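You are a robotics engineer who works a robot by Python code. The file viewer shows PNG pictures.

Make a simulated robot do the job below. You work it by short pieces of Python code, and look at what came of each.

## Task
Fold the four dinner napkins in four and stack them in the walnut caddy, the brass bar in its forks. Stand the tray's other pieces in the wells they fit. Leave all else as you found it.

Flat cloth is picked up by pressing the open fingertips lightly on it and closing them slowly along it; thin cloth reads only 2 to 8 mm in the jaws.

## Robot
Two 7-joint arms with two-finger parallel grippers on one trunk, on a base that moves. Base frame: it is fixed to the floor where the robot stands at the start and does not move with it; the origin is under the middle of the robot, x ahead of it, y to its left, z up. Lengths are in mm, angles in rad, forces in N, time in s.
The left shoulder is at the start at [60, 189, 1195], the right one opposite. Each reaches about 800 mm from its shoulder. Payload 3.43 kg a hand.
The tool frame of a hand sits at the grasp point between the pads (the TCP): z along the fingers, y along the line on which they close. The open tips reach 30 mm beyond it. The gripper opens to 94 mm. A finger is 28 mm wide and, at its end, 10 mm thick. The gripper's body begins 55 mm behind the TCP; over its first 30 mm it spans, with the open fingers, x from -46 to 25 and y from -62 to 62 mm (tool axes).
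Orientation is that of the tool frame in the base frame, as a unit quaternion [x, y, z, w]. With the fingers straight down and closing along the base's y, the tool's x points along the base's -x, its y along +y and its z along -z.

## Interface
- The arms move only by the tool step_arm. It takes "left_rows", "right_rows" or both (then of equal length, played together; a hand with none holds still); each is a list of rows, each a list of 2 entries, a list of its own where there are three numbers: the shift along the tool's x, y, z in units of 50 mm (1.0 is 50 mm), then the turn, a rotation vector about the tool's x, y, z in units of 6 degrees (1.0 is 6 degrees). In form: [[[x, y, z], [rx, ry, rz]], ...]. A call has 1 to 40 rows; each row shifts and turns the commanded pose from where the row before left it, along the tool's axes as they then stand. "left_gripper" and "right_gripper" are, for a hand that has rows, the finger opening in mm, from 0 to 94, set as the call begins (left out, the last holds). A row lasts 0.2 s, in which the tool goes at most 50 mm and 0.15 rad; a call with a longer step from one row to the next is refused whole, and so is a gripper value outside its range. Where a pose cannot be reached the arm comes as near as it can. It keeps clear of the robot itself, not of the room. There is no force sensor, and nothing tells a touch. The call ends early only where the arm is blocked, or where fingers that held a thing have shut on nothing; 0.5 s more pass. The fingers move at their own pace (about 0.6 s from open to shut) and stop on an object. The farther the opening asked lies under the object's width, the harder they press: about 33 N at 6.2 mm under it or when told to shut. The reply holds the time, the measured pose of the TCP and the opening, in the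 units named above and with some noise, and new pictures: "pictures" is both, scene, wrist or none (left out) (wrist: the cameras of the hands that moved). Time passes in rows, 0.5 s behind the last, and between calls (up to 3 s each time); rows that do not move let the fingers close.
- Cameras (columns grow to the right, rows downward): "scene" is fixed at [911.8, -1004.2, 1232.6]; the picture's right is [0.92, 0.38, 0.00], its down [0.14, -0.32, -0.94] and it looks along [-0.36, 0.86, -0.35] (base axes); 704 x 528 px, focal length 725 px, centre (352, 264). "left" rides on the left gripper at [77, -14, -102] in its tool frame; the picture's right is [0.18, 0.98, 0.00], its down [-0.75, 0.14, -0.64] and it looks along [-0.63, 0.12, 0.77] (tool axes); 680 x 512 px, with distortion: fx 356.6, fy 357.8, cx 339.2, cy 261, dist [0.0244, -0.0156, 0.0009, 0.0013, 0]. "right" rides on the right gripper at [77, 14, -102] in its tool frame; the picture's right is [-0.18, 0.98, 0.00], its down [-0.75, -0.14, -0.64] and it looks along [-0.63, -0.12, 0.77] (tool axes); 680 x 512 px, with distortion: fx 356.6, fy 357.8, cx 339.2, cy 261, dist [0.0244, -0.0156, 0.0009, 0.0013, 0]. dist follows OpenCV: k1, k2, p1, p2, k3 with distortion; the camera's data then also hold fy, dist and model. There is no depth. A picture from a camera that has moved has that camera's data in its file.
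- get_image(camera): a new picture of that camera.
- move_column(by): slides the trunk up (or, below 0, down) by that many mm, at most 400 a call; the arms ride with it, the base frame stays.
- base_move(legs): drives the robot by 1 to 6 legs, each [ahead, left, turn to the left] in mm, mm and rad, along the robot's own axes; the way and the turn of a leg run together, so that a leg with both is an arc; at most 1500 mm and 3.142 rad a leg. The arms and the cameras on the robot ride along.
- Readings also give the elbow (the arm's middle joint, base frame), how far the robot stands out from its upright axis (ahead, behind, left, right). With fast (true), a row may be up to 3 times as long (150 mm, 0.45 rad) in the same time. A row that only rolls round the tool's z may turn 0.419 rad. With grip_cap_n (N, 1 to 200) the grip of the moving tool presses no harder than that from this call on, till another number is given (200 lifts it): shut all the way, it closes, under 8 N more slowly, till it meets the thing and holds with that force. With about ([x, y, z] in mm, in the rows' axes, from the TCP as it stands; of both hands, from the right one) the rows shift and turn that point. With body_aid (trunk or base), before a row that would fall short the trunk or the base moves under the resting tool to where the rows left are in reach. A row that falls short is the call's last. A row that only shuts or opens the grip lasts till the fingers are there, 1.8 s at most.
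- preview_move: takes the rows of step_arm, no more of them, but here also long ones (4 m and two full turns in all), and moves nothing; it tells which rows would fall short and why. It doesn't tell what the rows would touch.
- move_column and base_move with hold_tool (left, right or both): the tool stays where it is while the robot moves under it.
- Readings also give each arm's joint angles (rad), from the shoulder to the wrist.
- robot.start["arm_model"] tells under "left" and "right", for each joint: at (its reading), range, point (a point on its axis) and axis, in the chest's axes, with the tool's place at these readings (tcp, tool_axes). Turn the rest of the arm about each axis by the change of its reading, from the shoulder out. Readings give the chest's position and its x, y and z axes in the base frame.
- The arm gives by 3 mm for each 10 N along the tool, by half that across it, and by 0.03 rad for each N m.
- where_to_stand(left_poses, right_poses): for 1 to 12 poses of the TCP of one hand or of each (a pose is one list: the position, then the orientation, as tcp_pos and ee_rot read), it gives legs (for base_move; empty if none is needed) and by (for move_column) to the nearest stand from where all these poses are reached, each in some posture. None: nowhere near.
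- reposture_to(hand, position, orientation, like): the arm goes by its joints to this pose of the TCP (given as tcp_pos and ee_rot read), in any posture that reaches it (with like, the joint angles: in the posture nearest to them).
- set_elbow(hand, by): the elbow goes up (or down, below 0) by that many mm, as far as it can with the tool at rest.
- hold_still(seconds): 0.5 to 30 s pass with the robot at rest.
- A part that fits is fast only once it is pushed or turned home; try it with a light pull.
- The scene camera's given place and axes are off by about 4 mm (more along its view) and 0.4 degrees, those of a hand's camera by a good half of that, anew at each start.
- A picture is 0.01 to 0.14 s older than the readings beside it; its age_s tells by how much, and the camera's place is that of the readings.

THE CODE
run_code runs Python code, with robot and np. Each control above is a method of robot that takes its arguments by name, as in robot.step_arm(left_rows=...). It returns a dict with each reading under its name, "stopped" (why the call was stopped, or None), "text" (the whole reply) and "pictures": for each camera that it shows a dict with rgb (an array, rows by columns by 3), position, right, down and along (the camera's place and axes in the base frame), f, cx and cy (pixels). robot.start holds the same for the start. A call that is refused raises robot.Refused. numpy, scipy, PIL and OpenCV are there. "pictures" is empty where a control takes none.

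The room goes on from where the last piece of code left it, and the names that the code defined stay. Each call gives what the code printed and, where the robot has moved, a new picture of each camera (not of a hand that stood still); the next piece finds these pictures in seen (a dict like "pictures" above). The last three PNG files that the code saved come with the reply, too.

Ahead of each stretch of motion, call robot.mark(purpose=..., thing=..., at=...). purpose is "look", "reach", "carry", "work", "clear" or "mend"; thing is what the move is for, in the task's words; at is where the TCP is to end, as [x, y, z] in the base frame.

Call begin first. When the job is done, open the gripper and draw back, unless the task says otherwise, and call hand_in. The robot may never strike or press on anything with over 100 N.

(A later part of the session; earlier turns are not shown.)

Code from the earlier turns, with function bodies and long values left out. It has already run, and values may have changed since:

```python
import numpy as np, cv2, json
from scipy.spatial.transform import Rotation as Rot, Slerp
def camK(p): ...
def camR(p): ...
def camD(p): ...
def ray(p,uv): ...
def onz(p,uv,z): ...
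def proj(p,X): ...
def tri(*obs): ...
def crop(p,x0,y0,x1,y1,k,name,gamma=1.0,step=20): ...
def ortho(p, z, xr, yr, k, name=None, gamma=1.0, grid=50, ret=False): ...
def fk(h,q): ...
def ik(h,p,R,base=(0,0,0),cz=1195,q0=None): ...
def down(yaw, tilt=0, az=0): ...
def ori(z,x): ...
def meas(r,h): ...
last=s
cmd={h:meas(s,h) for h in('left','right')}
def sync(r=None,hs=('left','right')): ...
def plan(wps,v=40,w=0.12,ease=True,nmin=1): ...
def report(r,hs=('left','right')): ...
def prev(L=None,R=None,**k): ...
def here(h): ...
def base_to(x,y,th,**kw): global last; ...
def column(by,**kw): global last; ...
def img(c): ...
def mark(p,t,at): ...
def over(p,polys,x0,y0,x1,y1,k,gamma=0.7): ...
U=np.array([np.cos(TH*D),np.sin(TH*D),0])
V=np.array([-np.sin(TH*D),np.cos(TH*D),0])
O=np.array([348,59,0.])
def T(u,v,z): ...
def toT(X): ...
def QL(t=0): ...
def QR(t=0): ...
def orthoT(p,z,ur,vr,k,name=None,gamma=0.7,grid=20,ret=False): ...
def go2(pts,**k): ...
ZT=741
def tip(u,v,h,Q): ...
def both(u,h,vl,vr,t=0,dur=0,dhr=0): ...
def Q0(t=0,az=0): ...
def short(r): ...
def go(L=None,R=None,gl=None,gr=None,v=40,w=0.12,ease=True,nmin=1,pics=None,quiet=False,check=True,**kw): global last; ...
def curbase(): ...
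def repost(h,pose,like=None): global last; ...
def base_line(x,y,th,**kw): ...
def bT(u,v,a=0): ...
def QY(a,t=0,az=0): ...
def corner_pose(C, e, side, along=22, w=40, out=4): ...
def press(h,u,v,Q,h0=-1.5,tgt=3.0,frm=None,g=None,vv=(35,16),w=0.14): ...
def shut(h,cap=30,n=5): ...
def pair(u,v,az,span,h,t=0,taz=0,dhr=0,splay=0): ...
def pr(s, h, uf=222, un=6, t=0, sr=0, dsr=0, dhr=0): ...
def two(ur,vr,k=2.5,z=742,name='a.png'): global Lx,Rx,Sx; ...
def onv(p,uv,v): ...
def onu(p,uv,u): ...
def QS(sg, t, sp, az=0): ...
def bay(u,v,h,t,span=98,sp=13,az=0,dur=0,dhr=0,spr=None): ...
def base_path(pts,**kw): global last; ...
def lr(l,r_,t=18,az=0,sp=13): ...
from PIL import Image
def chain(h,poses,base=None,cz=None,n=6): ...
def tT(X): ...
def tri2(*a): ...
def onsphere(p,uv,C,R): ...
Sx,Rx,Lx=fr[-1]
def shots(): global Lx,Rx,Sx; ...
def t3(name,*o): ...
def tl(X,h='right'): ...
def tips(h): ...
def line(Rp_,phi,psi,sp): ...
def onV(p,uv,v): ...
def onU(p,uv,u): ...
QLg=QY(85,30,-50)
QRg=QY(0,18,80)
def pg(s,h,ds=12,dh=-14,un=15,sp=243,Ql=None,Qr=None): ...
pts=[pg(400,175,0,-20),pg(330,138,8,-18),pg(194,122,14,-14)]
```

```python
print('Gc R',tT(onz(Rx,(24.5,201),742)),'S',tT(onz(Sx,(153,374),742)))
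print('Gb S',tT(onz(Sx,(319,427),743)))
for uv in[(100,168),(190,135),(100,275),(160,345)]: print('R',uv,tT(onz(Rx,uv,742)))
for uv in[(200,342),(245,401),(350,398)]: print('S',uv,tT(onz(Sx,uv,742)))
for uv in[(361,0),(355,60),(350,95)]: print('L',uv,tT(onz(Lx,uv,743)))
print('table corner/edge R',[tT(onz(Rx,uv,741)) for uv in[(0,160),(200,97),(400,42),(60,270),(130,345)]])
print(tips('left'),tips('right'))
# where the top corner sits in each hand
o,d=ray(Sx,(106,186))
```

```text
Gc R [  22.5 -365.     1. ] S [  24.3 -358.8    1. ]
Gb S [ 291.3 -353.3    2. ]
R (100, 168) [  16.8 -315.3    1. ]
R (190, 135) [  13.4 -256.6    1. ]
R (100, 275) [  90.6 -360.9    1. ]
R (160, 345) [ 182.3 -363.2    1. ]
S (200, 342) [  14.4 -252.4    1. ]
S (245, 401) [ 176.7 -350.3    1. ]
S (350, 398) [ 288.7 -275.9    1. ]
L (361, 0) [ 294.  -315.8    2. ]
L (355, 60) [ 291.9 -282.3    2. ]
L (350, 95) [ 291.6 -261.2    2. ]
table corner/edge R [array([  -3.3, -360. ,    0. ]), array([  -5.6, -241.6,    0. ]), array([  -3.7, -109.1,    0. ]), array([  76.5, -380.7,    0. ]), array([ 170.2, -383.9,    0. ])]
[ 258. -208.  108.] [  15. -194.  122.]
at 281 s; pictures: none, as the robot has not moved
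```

```python
def pp(ul,sl,hl,ur,sr,hr,Ql,Qr): return tip(ul,-sl,hl,Ql),tip(ur,-sr,hr,Qr)
Ql2=QY(88,19,-45); Qr2=QY(0,24,82)
pts=[pp(266,216,98,23,213,108,QY(86,25,-47),QRg),
     pp(272,256,92,28,260,101,QY(87,22,-46),QY(0,20,80)),
     pp(276,294,68,31,300,74,Ql2,QY(0,22,82)),
     pp(278,318,42,33,325,44,Ql2,Qr2),
     pp(279,329,22,33,337,24,Ql2,Qr2)]
mark('work','grey napkin',pts[-1][1][0])
r=go2(pts,v=[16,22,22,20,14],w=0.12)
shots()
crop(Sx,100,240,400,440,4,'a.png',0.8,20)
Image.fromarray(np.hstack([Lx['rgb'],Rx['rgb']])).save('b.png')
```

```text
left pos [ 574.2 -296.7  790.9] err [ 0.6  0.5 -0.5] aerr 0.002 grip 2.2 q [0.045, 1.131, 0.323, 1.161, 0.08, 0.195, 2.201]
right pos [ 332.6 -291.2  792.6] err [ 1.3 -0.1  0.2] aerr 0.003 grip 5.9 q [-0.316, 1.11, 0.356, 1.183, -2.534, -0.733, 2.159]
at 285 s; pictures: scene, right, left, a.png, b.png
```

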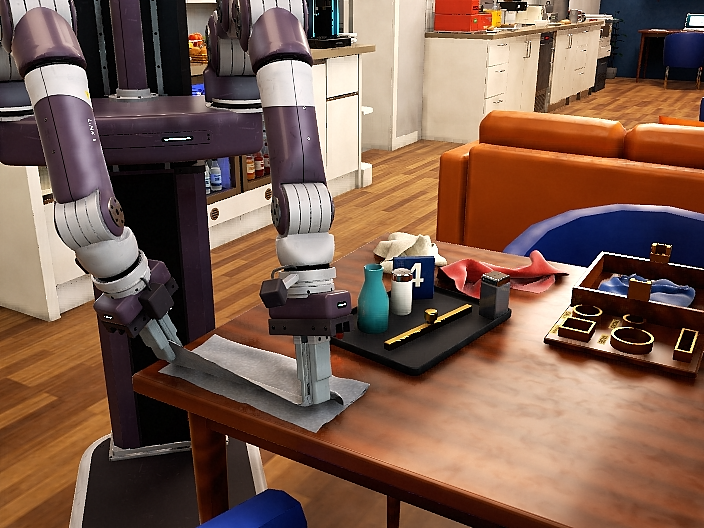

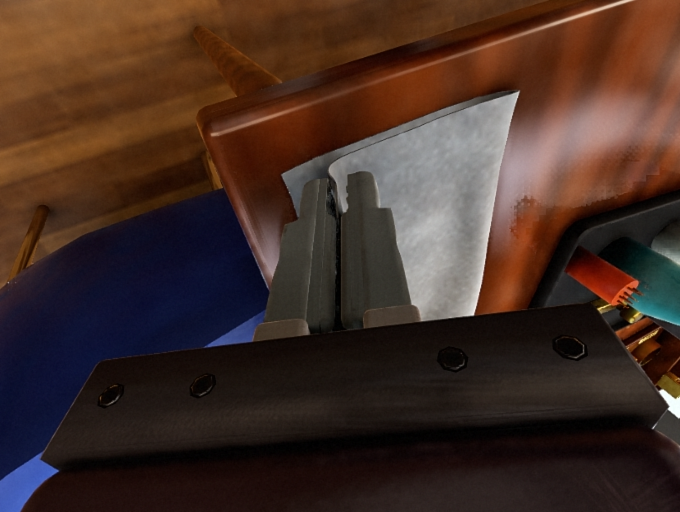

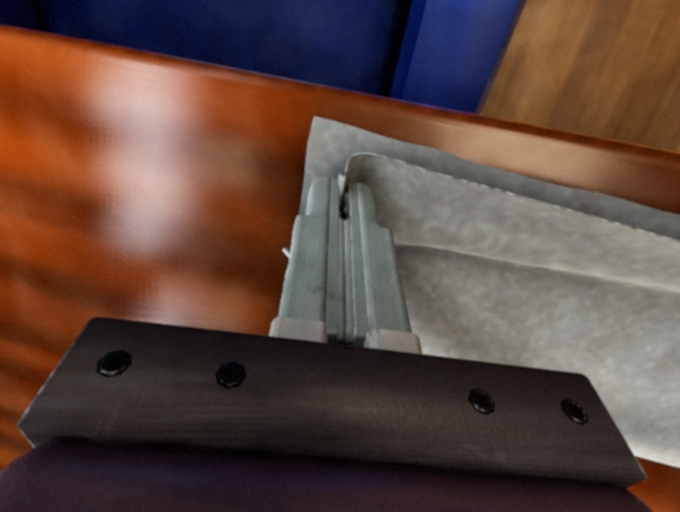

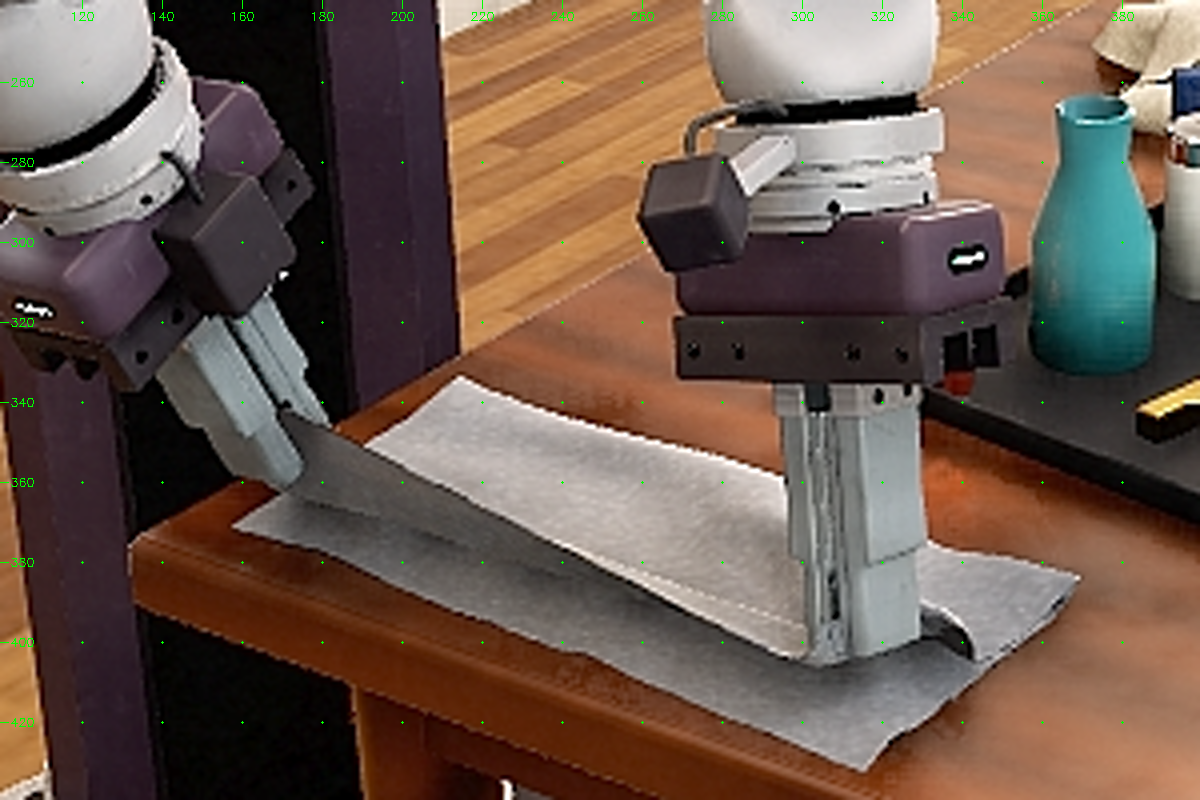

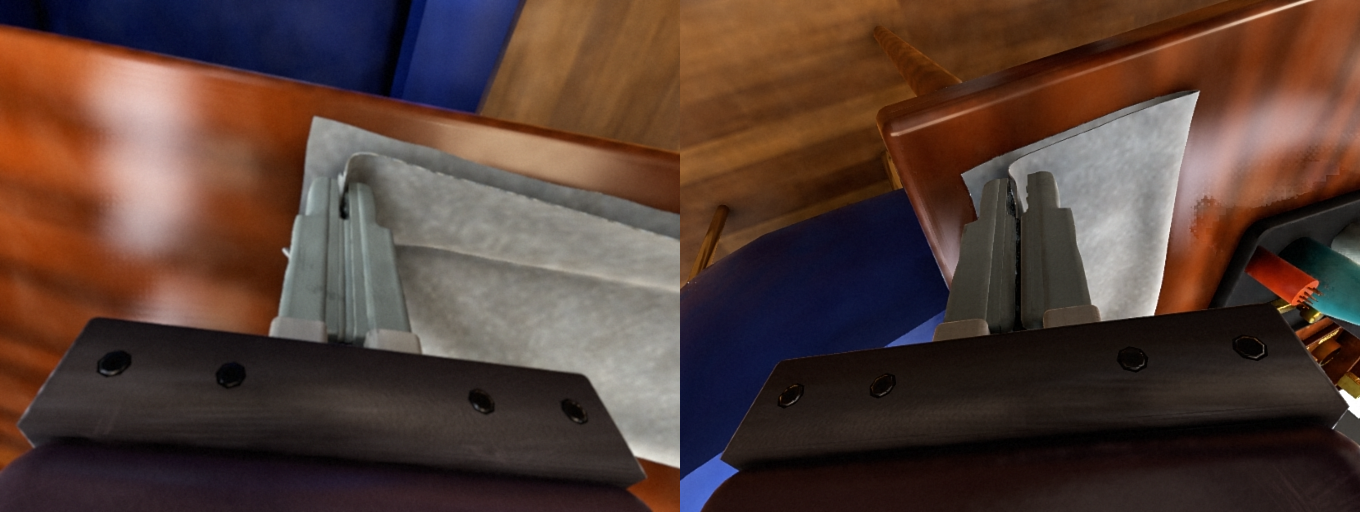

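```python
print('Gc R',tT(onz(Rx,(282,175),742)),'S',tT(onz(Sx,(158,371),742)))
print('fold near R',tT(onz(Rx,(519,92),746)),'S',tT(onz(Sx,(214,334),746)))
print('Gb L',tT(onz(Lx,(314,116),743)),'S',tT(onz(Sx,(316,432),743)))
print('fold far S',tT(onz(Sx,(369,384),746)), 'L',tT(onz(Lx,(660,460),746)))
print('lower edge L',[tT(onz(Lx,uv,743)) for uv in[(400,141),(500,169),(600,194),(675,212)]])
print('upper edge L',[tT(onz(Lx,uv,765)) for uv in[(365,153),(450,176),(550,204),(675,237)]])
print('upper side R',[tT(onz(Rx,uv,z)) for uv,z in[((331,168),762),((360,148),752),((420,124),747),((480,103),747)]])
print('lower side R',[tT(onz(Rx,uv,742)) for uv in[(330,152),(420,118),(500,92)]])
```

```text
Gc R [  25.1 -355.2    1. ] S [  24.2 -349.2    1. ]
fold near R [  26.1 -229.5    5. ] S [  20.2 -227.1    5. ]
Gb L [ 299.1 -356.9    2. ] S [ 294. -364.    2.]
fold far S [ 295.8 -238.5    5. ] L [  86.5 -223.4    5. ]
lower edge L [array([ 259.7, -354. ,    2. ]), array([ 215.9, -351. ,    2. ]), array([ 174.7, -349.2,    2. ]), array([ 145.2, -348.4,    2. ])]
upper edge L [array([ 271.5, -349.4,   24. ]), array([ 237.9, -347.6,   24. ]), array([ 200. , -345.1,   24. ]), array([ 155.5, -343. ,   24. ])]
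upper side R [array([  19.4, -338.7,   21. ]), array([  20.9, -320.9,   11. ]), array([  22.9, -287.6,    6. ]), array([  23.7, -254.1,    6. ])]
lower side R [array([  22.8, -331.4,    1. ]), array([  22.6, -284.3,    1. ]), array([  24.5, -237.8,    1. ])]
at 285 s; pictures: none, as the robot has not moved
```

```python
r=go2([pp(281,340,21,34,335,24,Ql2,Qr2)],v=12,quiet=True)
mark('clear','grey napkin',tip(20,-360,90,Qr2)[0])
go2([(cmd['left'],cmd['right'])],gl=22,gr=26,nmin=1,ease=False,check=False,quiet=True)
Lw=[tip(272,-334,55,Ql2),tip(190,-300,105,QY(45,8,-50)),tip(100,-290,75,QY(0))]
Rw=[tip(30,-350,62,Qr2),tip(-45,-385,110,QY(25,42,45)),tip(-90,-400,110,QY(50,58,15))]
chain('left',Lw);chain('right',Rw)
r=go(L=Lw,R=Rw,v=[22,40,40],w=0.14)
shots()
crop(Sx,100,240,400,440,4,'a.png',0.8,20)
a=orthoT(Lx,744,(-20,320),(-390,-200),3,None,0.8,20,True);b=orthoT(Sx,744,(-20,320),(-390,-200),3,None,0.8,20,True)
Image.fromarray(np.hstack([a,b])).save('b.png')
```

```text
left 0.0 [0.02, 1.05, 0.31, 1.22, 0.02, 0.23, 2.29]
left 0.0 [-0.05, 0.79, 0.37, 1.47, 0.01, 0.38, 1.61]
left 0.0 [-0.2, 0.78, 0.43, 1.55, 0.0, 0.39, 0.99]
right 0.0 [-0.28, 1.02, 0.35, 1.24, -2.57, -0.78, 2.17]
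right 0.0 [0.09, 0.58, 0.84, 1.42, -1.97, -0.81, 0.78]
right 0.0 [0.36, 0.31, 1.43, 1.31, -1.46, -1.0, -0.5]
left pos [ 406.8 -242.2  845.8] err [-0.7 -0.3 -0.2] aerr 0.005 grip 22.2 q [-0.197, 0.756, 0.452, 1.55, -0.009, 0.38, 0.998]
right pos [ 180.1 -328.2  866.7] err [ 1.1 -0.1 -0.2] aerr 0.003 grip 26.3 q [0.339, 0.351, 1.353, 1.389, -1.417, -1.005, -0.557]
at 293 s; pictures: scene, right, left, a.png, b.png
```

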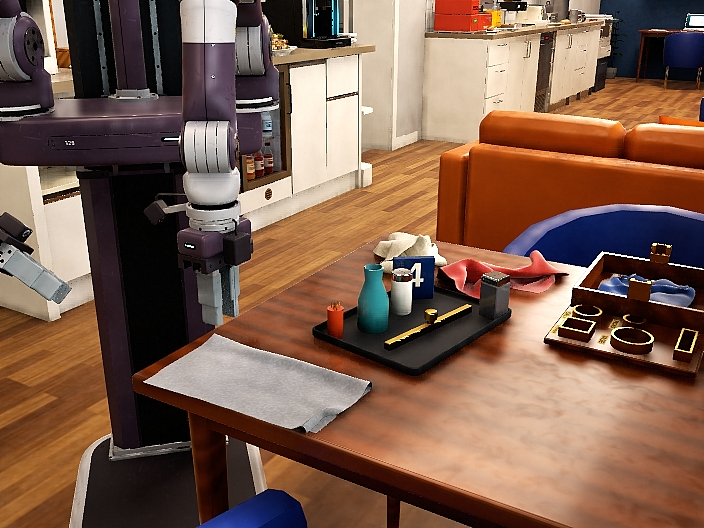

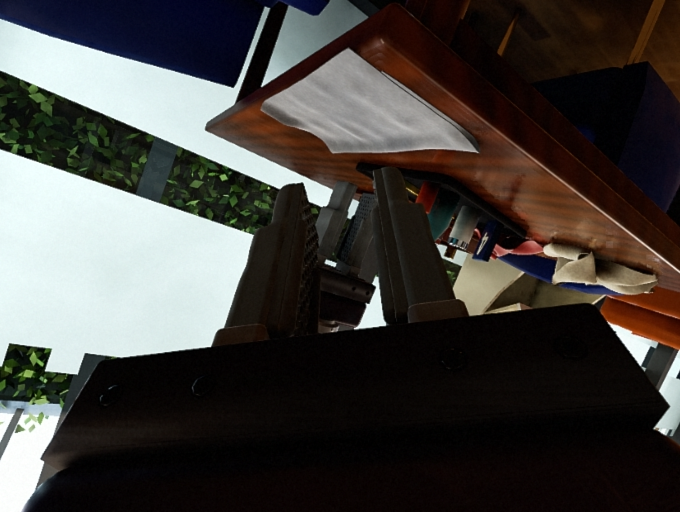

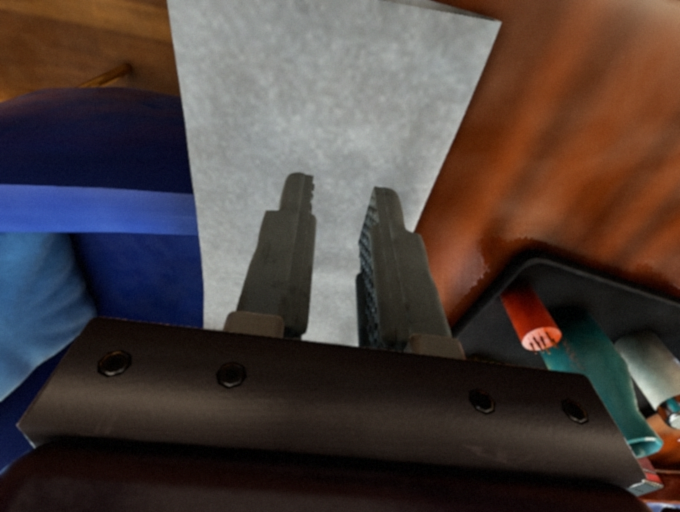

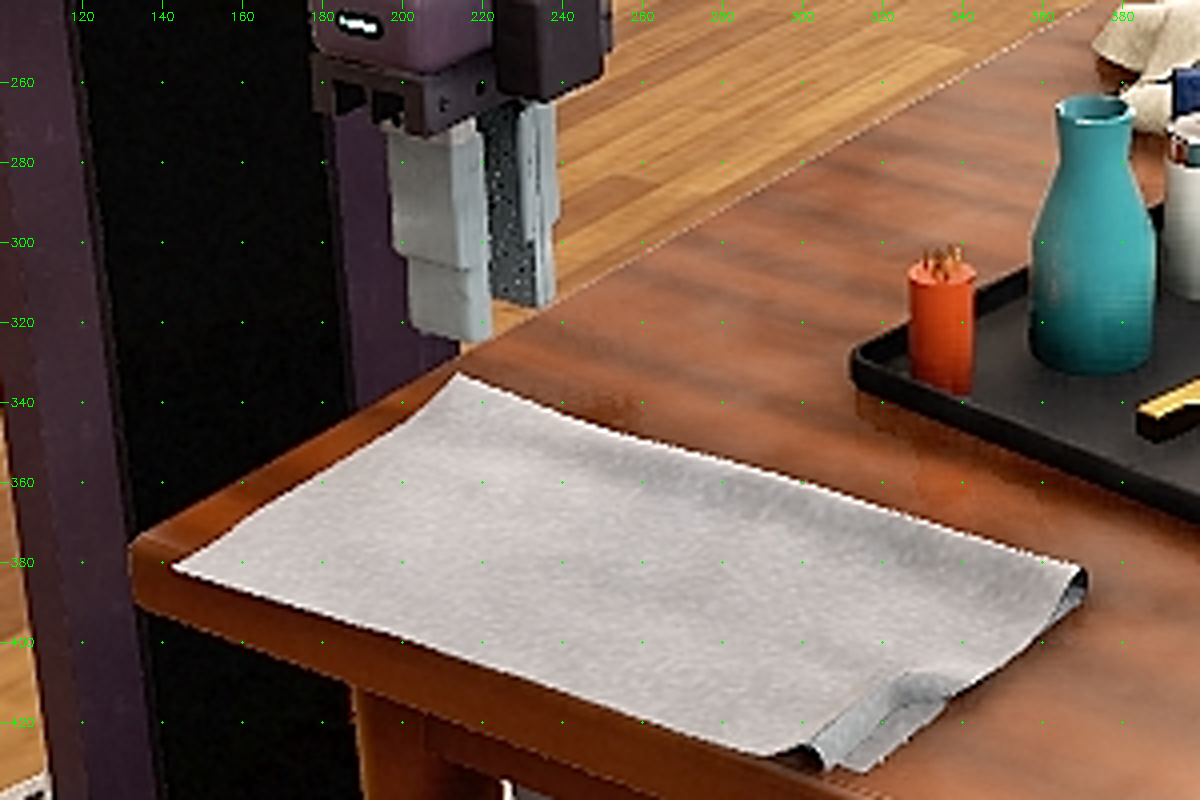

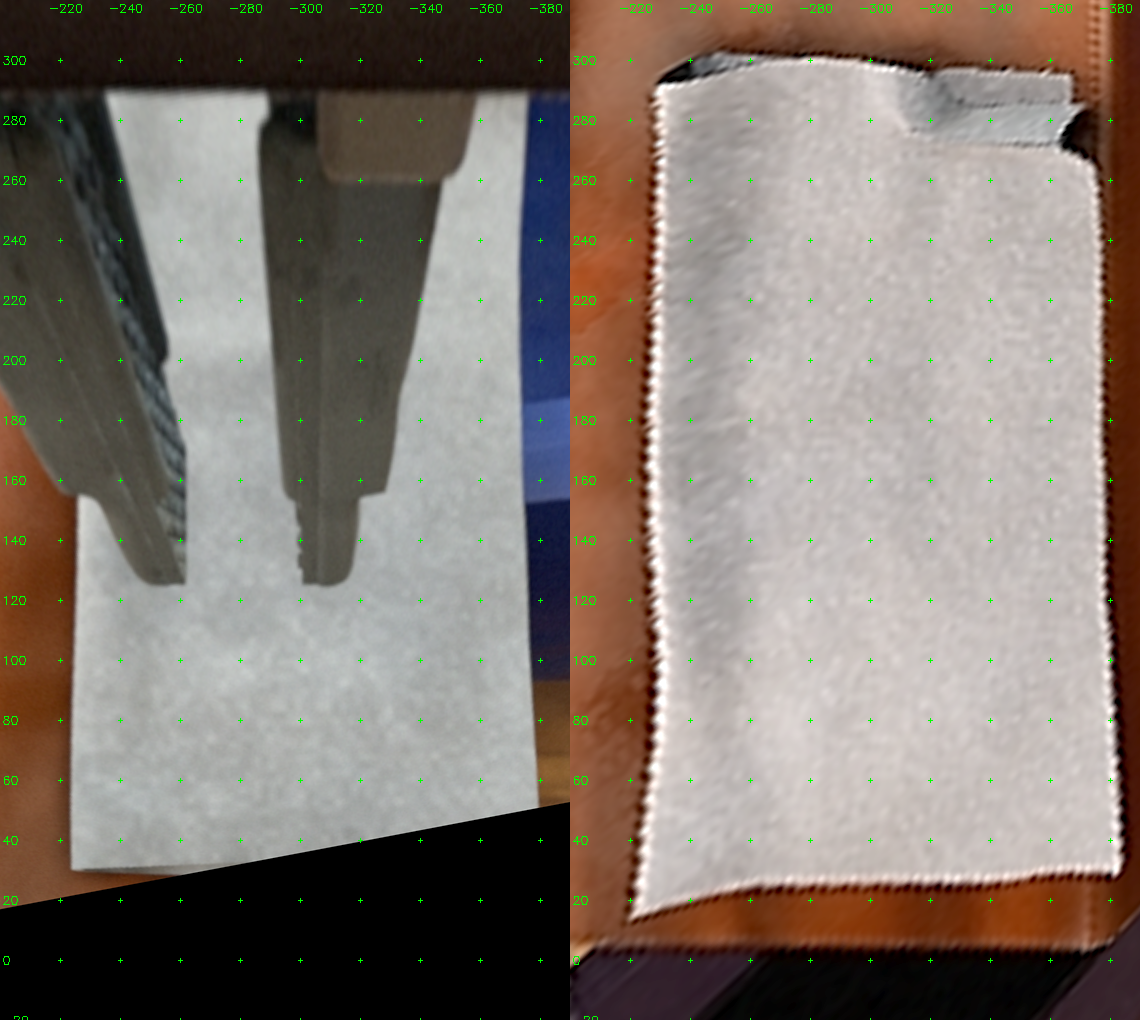

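```python
crop(Rx,240,20,500,180,5,'a.png',0.6,10)
a=orthoT(Rx,743,(-20,160),(-400,-200),5,None,0.6,20,True);b=orthoT(Lx,743,(-20,160),(-400,-200),5,None,0.8,20,True)
Image.fromarray(np.hstack([b,a])).save('b.png')
```

```text
at 293 s; pictures: a.png, b.png
```

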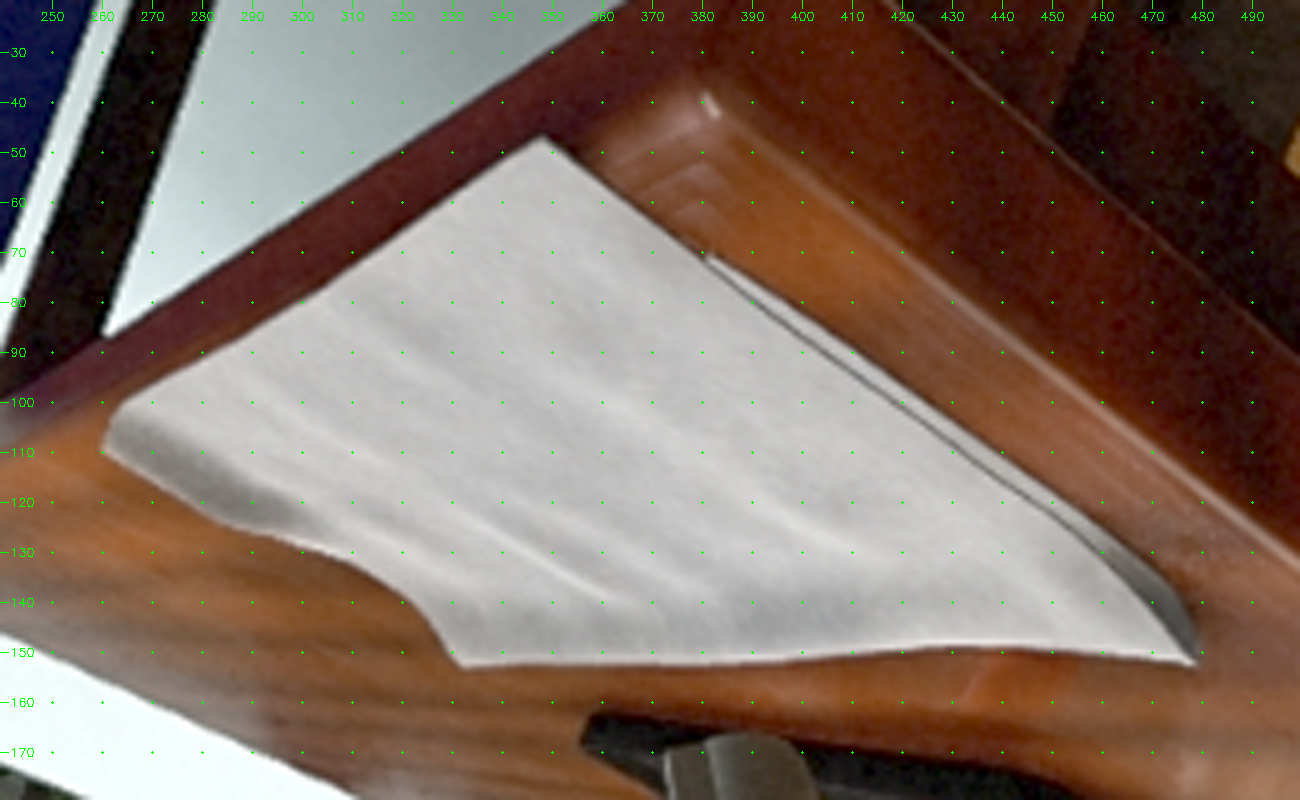

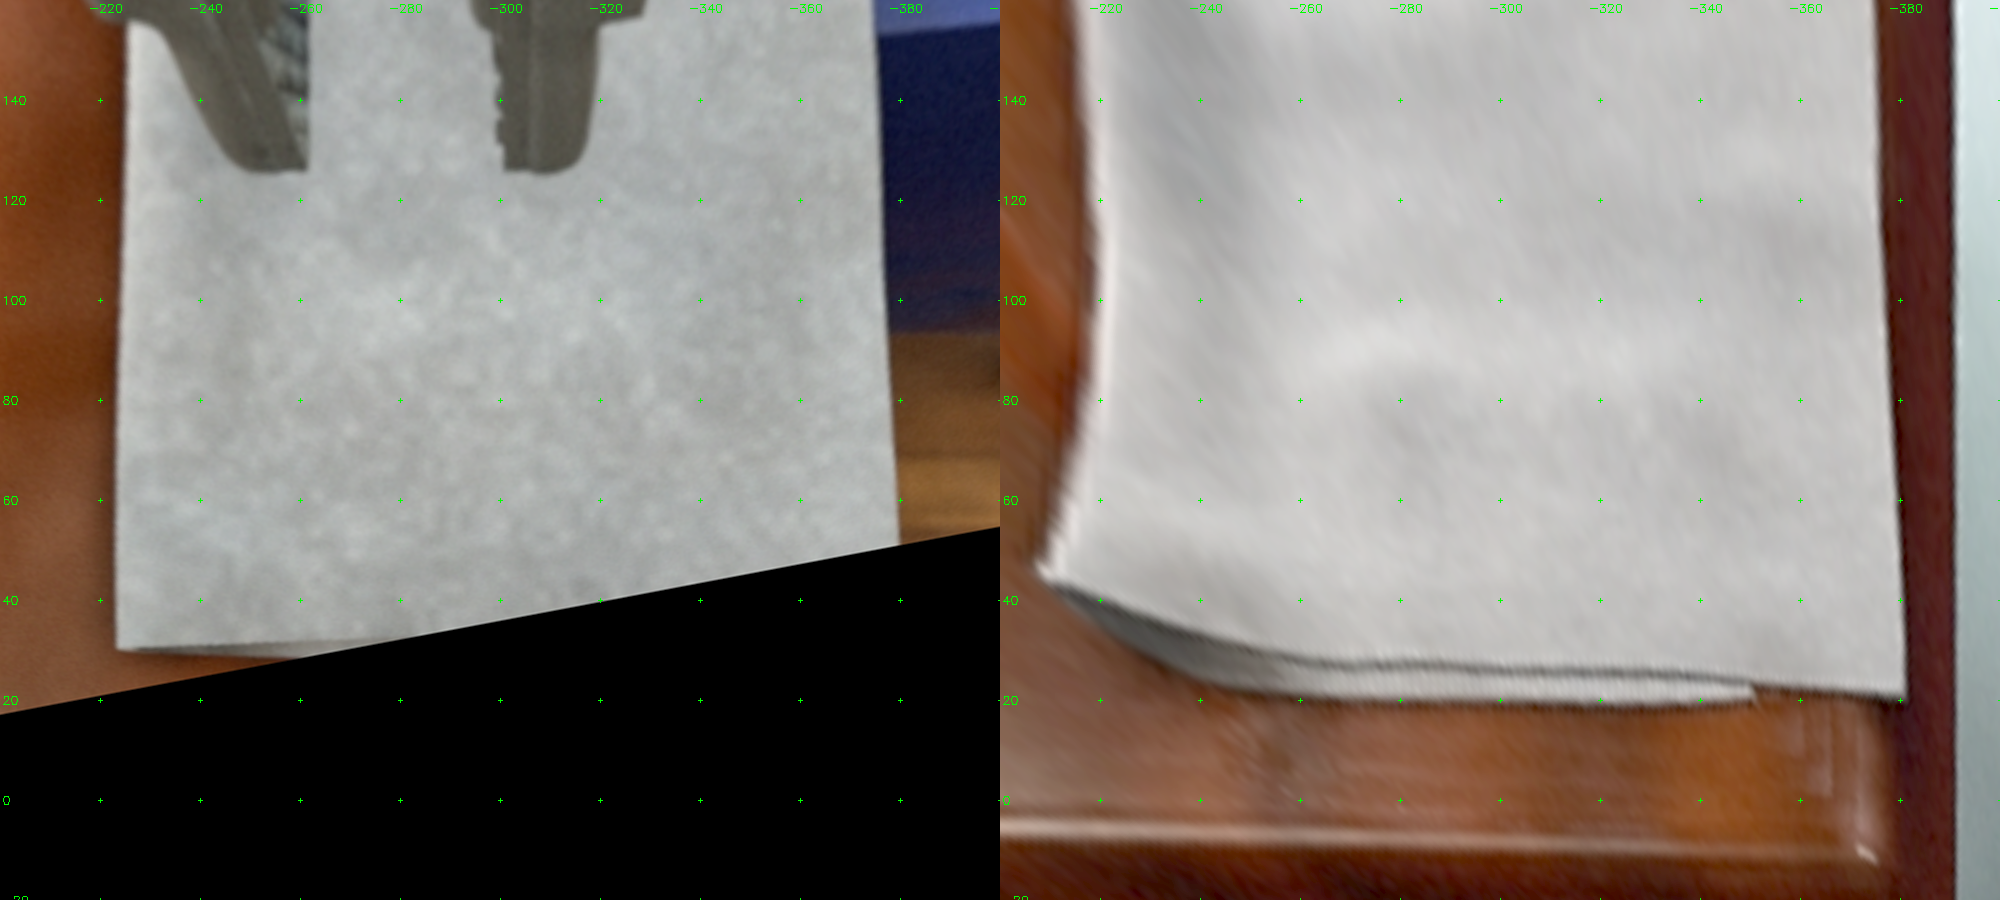

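```python
Ql3=QY(90,14,-60); Qr3=QY(90)
Lw=[tip(190,-315,85,QY(45,6,-50)),tip(284,-348,55,QY(90,14,-88))]
Rw=[tip(-15,-400,100,QY(60,40,-20)),tip(32,-369,55,Qr3)]
chain('left',Lw);chain('right',Rw,n=12)
mark('mend','grey napkin',tip(32,-369,0,Qr3)[0])
rows,traj=plan({'left':Lw,'right':Rw},35,0.14)
print(len(rows['left']),robot.preview_move(left_rows=rows['left'],right_rows=rows['right'])['text'])
```

```text
left 0.0 [-0.08, 0.88, 0.35, 1.35, 0.0, 0.45, 1.65]
left 0.0 [0.09, 1.25, 0.17, 0.94, 0.3, 0.64, 2.04]
right 0.0 [-0.27, -0.01, 1.61, 1.24, -0.27, -0.41, -1.27]
right 23.4 [-0.39, 1.21, -0.22, 1.77, -2.83, -0.35, 0.89]
13 right hand would fall short: row 11, 12, 13 (row 11: the arm can't take that pose from this posture; short by 11.0 mm and 0.105 rad; another posture of the arm reaches the last pose; with body_aid the robot looks for a place from which the rows are in reach)
at 293 s; pictures: scene
```

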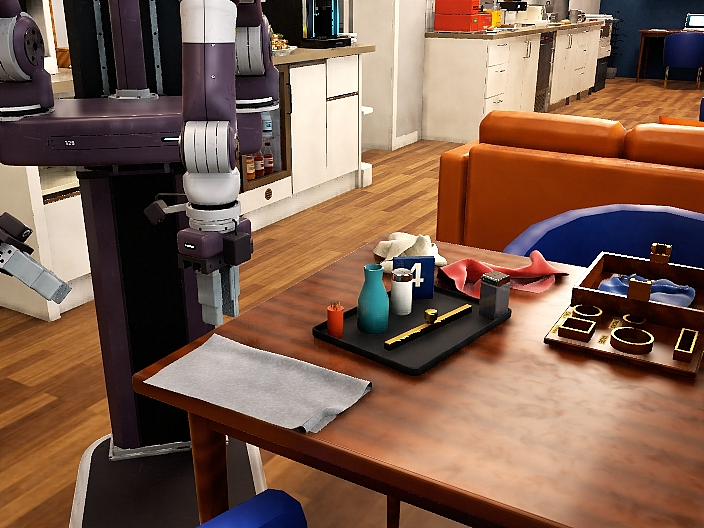

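```python
def shoulder(h):
    bx,by,bt=last['robot x, y, heading']; s=Rot.from_euler('z',bt).apply([58,189 if h=='left' else -189,0])
    return toT([bx+s[0],by+s[1],0])[:2]
def azp(h,u,v):
    s=shoulder(h); return np.degrees(np.arctan2(v-s[1],u-s[0]))
def tp_(h,u,v,hh,yaw,t): return tip(u,v,hh,QY(yaw,t,azp(h,u,v)))
print(shoulder('left'),shoulder('right'))
for t in(0,5,9): print(t,ik('left',*tip(284,-348,4,QY(90,t,-88)),base=last['robot x, y, heading'],cz=1147,q0=[0.09,1.25,0.17,0.94,0.3,0.64,2.04]))
Ql3=QY(90,7,-88)
Lw=[tip(150,-305,85,QY(25,3,-50)),tip(230,-330,80,QY(65,8,-70)),tip(284,-348,50,Ql3)]
Rw=[tp_('right',-20,-410,105,55,50),tp_('right',15,-385,85,75,18),tip(32,-369,55,Qr3)]
chain('left',Lw);chain('right',Rw,n=12)
rows,traj=plan({'left':Lw,'right':Rw},35,0.14)
print(len(rows['left']),robot.preview_move(left_rows=rows['left'],right_rows=rows['right'])['text'])
```

```text
[-121.9   49.6] [-389.9 -216.9]
0 (6.1, [0.01, 1.69, -0.21, 0.71, -0.0, 0.93, 2.35])
5 (0.0, [0.04, 1.56, 0.02, 0.65, 0.08, 0.86, 2.27])
9 (0.0, [0.06, 1.47, 0.08, 0.75, 0.17, 0.74, 2.18])
left 0.0 [-0.13, 0.82, 0.39, 1.44, -0.01, 0.44, 1.36]
left 0.0 [-0.01, 1.0, 0.29, 1.2, 0.11, 0.53, 1.84]
left 0.0 [0.05, 1.36, 0.1, 0.81, 0.12, 0.8, 2.23]
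right 0.0 [-0.31, 0.05, 1.63, 1.32, -0.0, -0.72, -1.44]
right 0.0 [-0.39, 0.46, 0.93, 1.37, 0.02, 0.07, -1.72]
right 0.0 [-0.44, 0.79, 0.7, 1.08, 0.0, 0.57, -1.92]
15 every row is in reach
at 293 s; pictures: scene
```

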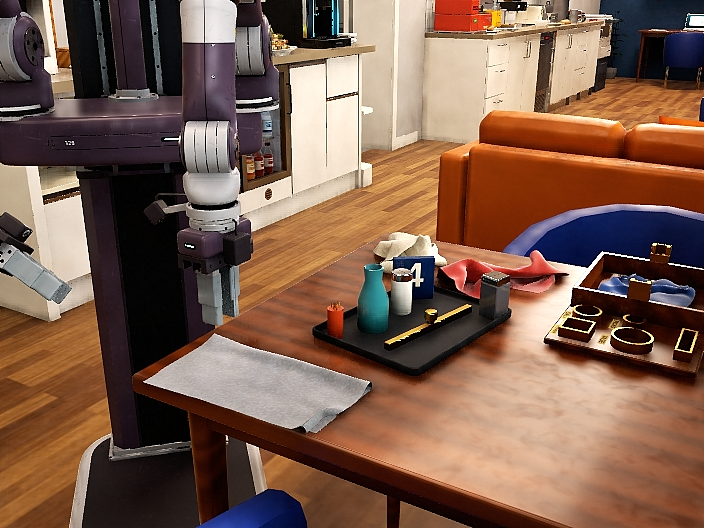

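```python
mark('mend','grey napkin',tip(32,-369,0,Qr3)[0])
r=go(L=Lw,R=Rw,gl=26,gr=28,v=35,w=0.14)
shots()
a=orthoT(Lx,743,(240,330),(-390,-290),7,None,0.8,10,True);b=orthoT(Rx,743,(-10,80),(-410,-310),7,None,0.7,10,True)
Image.fromarray(np.hstack([a,b])).save('a.png')
crop(Lx,260,20,440,200,6,'b.png',0.8,10)
crop(Sx,280,385,350,445,14,'c.png',0.8,10)
```

```text
left pos [ 582.6 -320.4  820.6] err [ 0.4  0.5 -0.2] aerr 0.004 grip 26.3 q [0.058, 1.339, 0.12, 0.812, 0.124, 0.789, 2.218]
right pos [ 330.6 -310.3  825.7] err [ 1.3  0.6 -0.3] aerr 0.002 grip 29.2 q [-0.454, 0.764, 0.784, 1.007, -0.005, 0.585, -1.902]
at 297 s; pictures: scene, right, left, a.png, b.png, c.png
```

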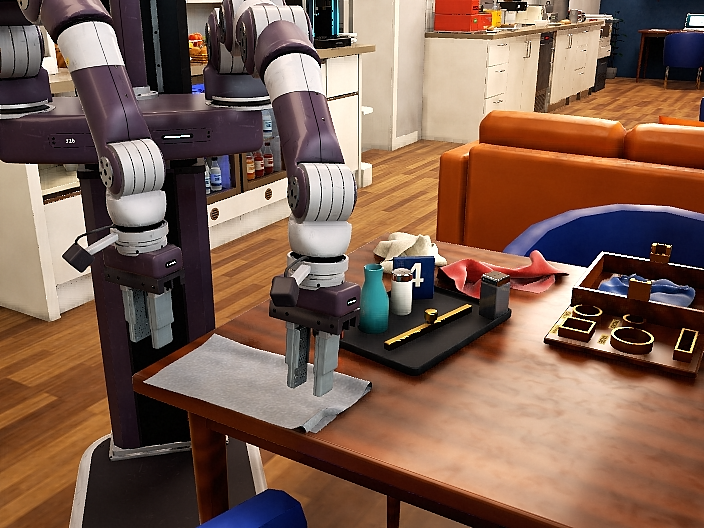

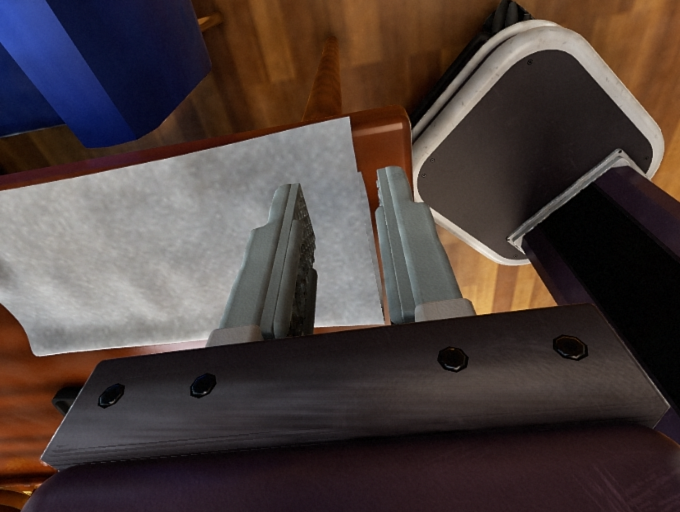

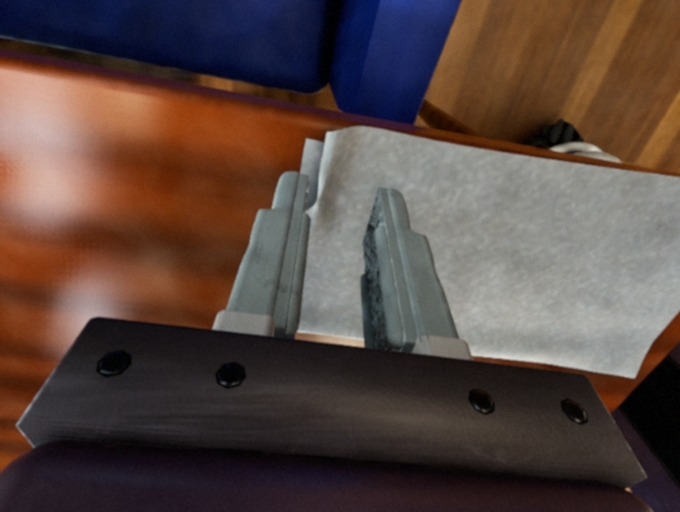

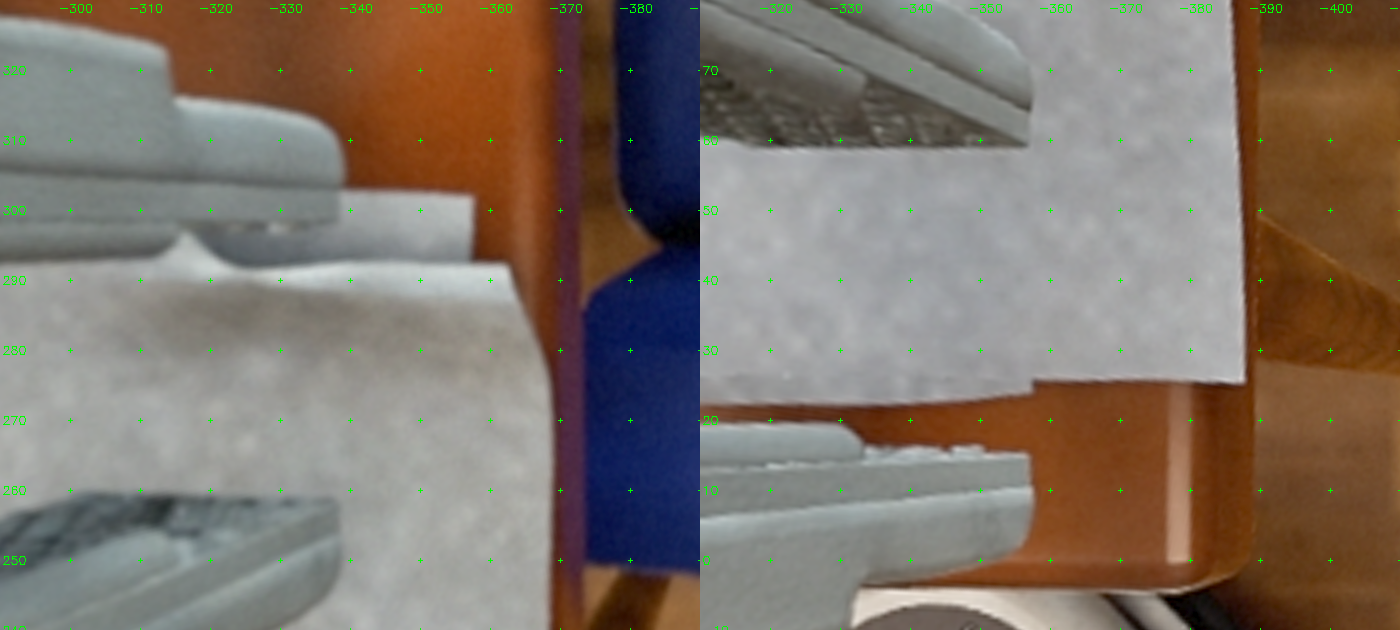

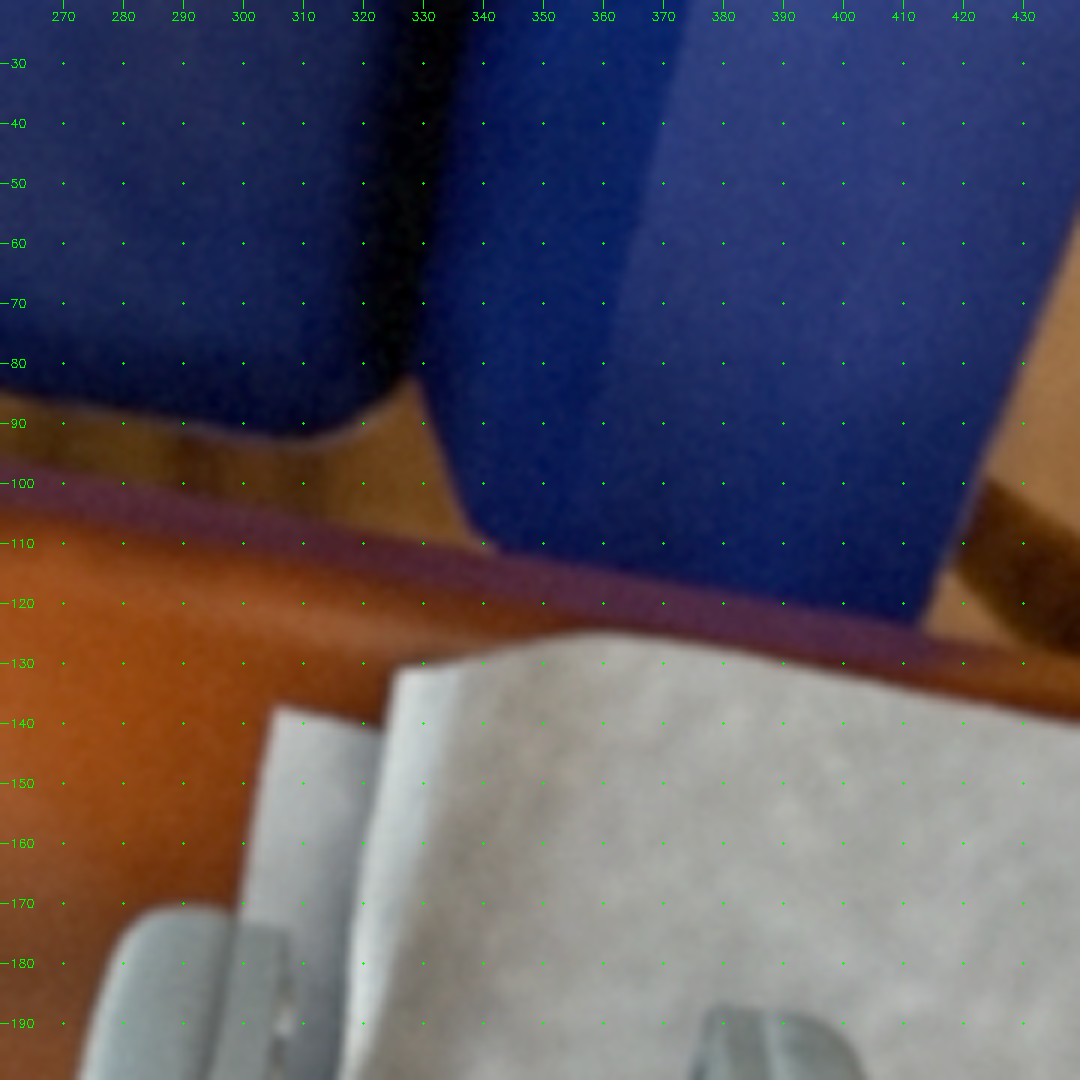

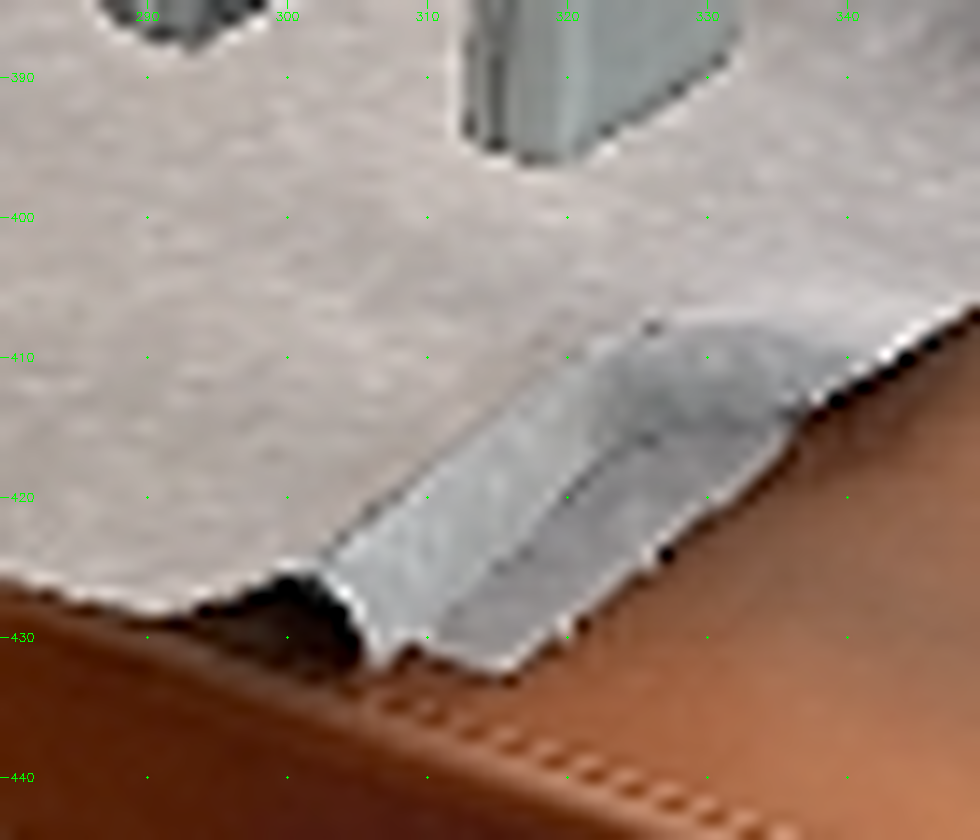

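```python
mark('mend','grey napkin',tip(36,-374.5,0,Qr3)[0])
r=go2([(tip(286,-351,22,Ql3),tip(36,-374.5,20,Qr3)),(tip(286,-351,5.5,Ql3),tip(36,-374.5,-1.3,Qr3))],v=[20,12])
r=go(L=here('left'),R=here('right'),gl=0,gr=0,nmin=5,ease=False,grip_cap_n=20,check=False)
shots()
crop(Lx,260,100,440,240,5,'a.png',0.8,10);crop(Rx,260,100,440,240,5,'b.png',0.8,10)
```

```text
left pos [ 584.6 -323.8  776.1] err [ 0.8  0.3 -0.2] aerr 0.003 grip 26.3 q [0.056, 1.531, 0.065, 0.651, 0.12, 0.815, 2.224]
right pos [ 334.8 -316.6  771.5] err [2.3 0.3 1.8] aerr 0.003 grip 29.2 q [-0.445, 0.965, 0.74, 0.881, -0.005, 0.55, -1.911]
left pos [ 584.5 -323.8  776.4] err [0.7 0.3 0.1] aerr 0.006 grip 2.2 q [0.058, 1.517, 0.073, 0.663, 0.129, 0.803, 2.215]
right pos [ 335.2 -316.5  771.6] err [2.7 0.4 1.9] aerr 0.006 grip 0.0 q [-0.447, 0.962, 0.744, 0.885, -0.005, 0.546, -1.913]
at 301 s; pictures: scene, right, left, a.png, b.png
```

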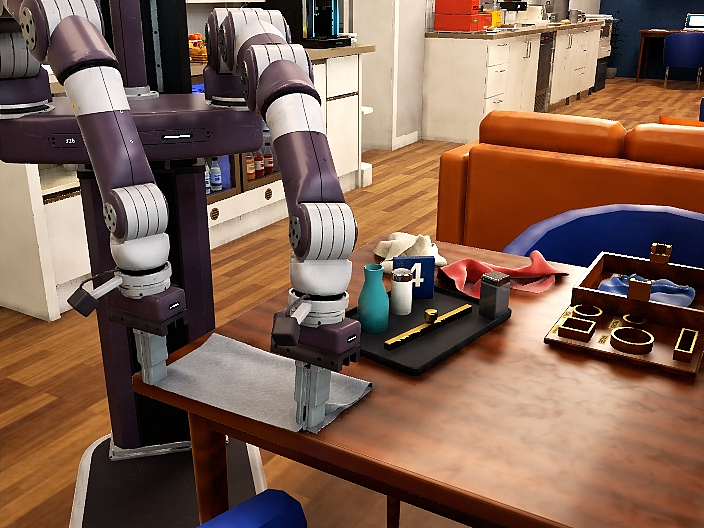

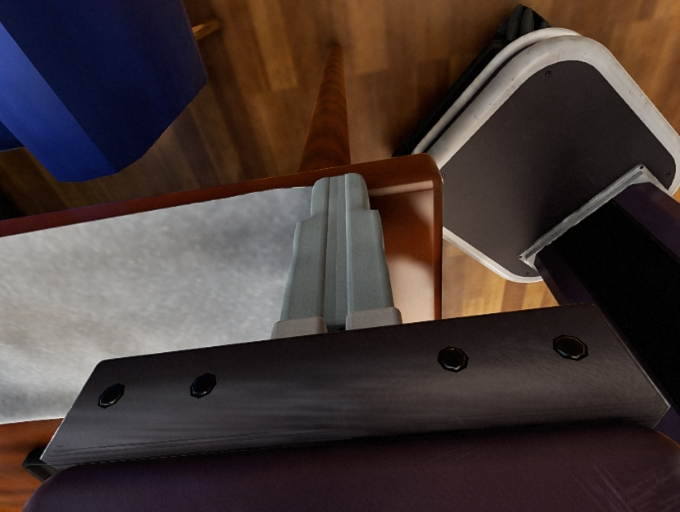

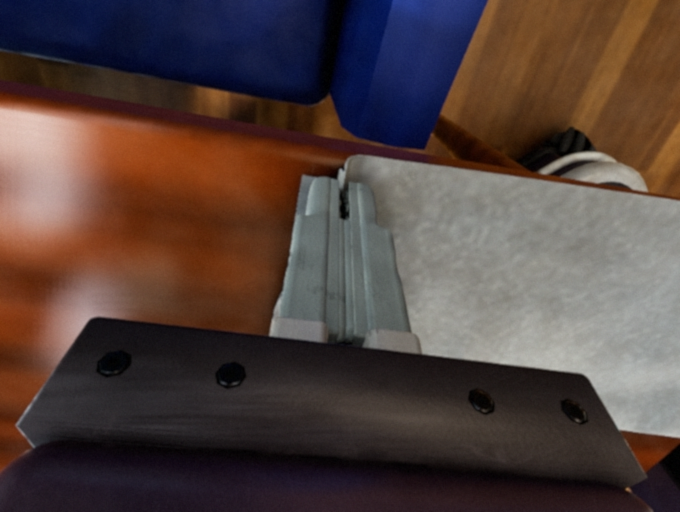

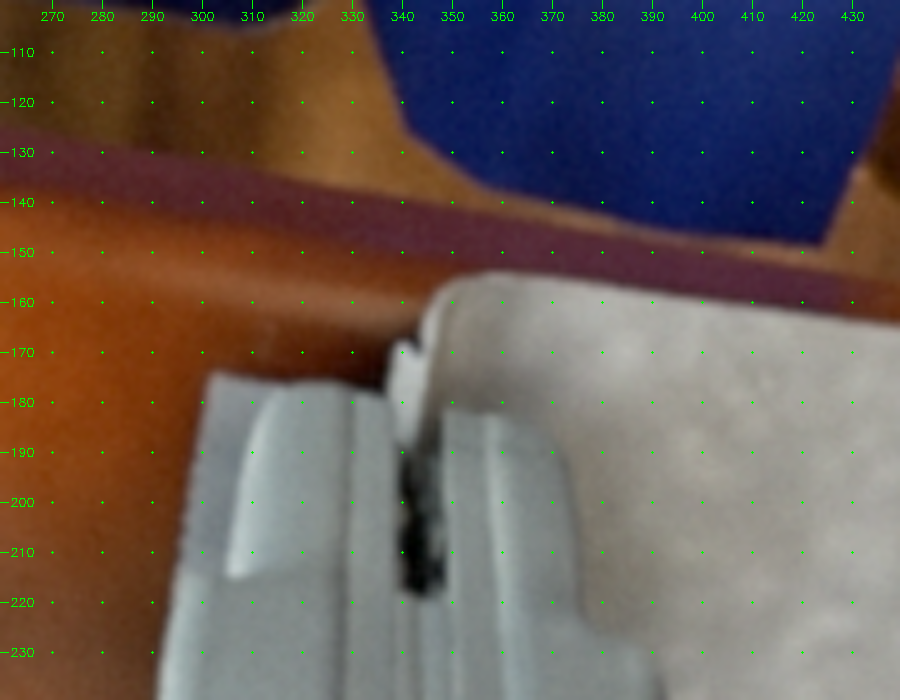

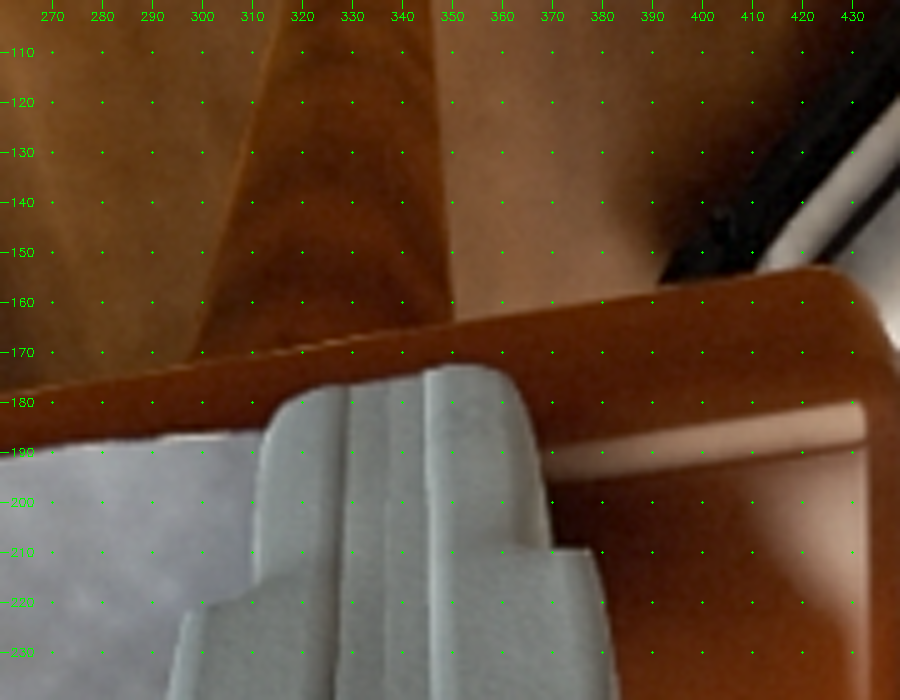

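```python
crop(Sx,120,330,240,410,10,'a.png',0.8,10)
b=orthoT(Rx,743,(-10,150),(-410,-230),6,None,0.7,10,True); Image.fromarray(b).save('b.png')
crop(Lx,480,140,680,460,4,'c.png',0.8,20)
```

```text
at 301 s; pictures: a.png, b.png, c.png
```

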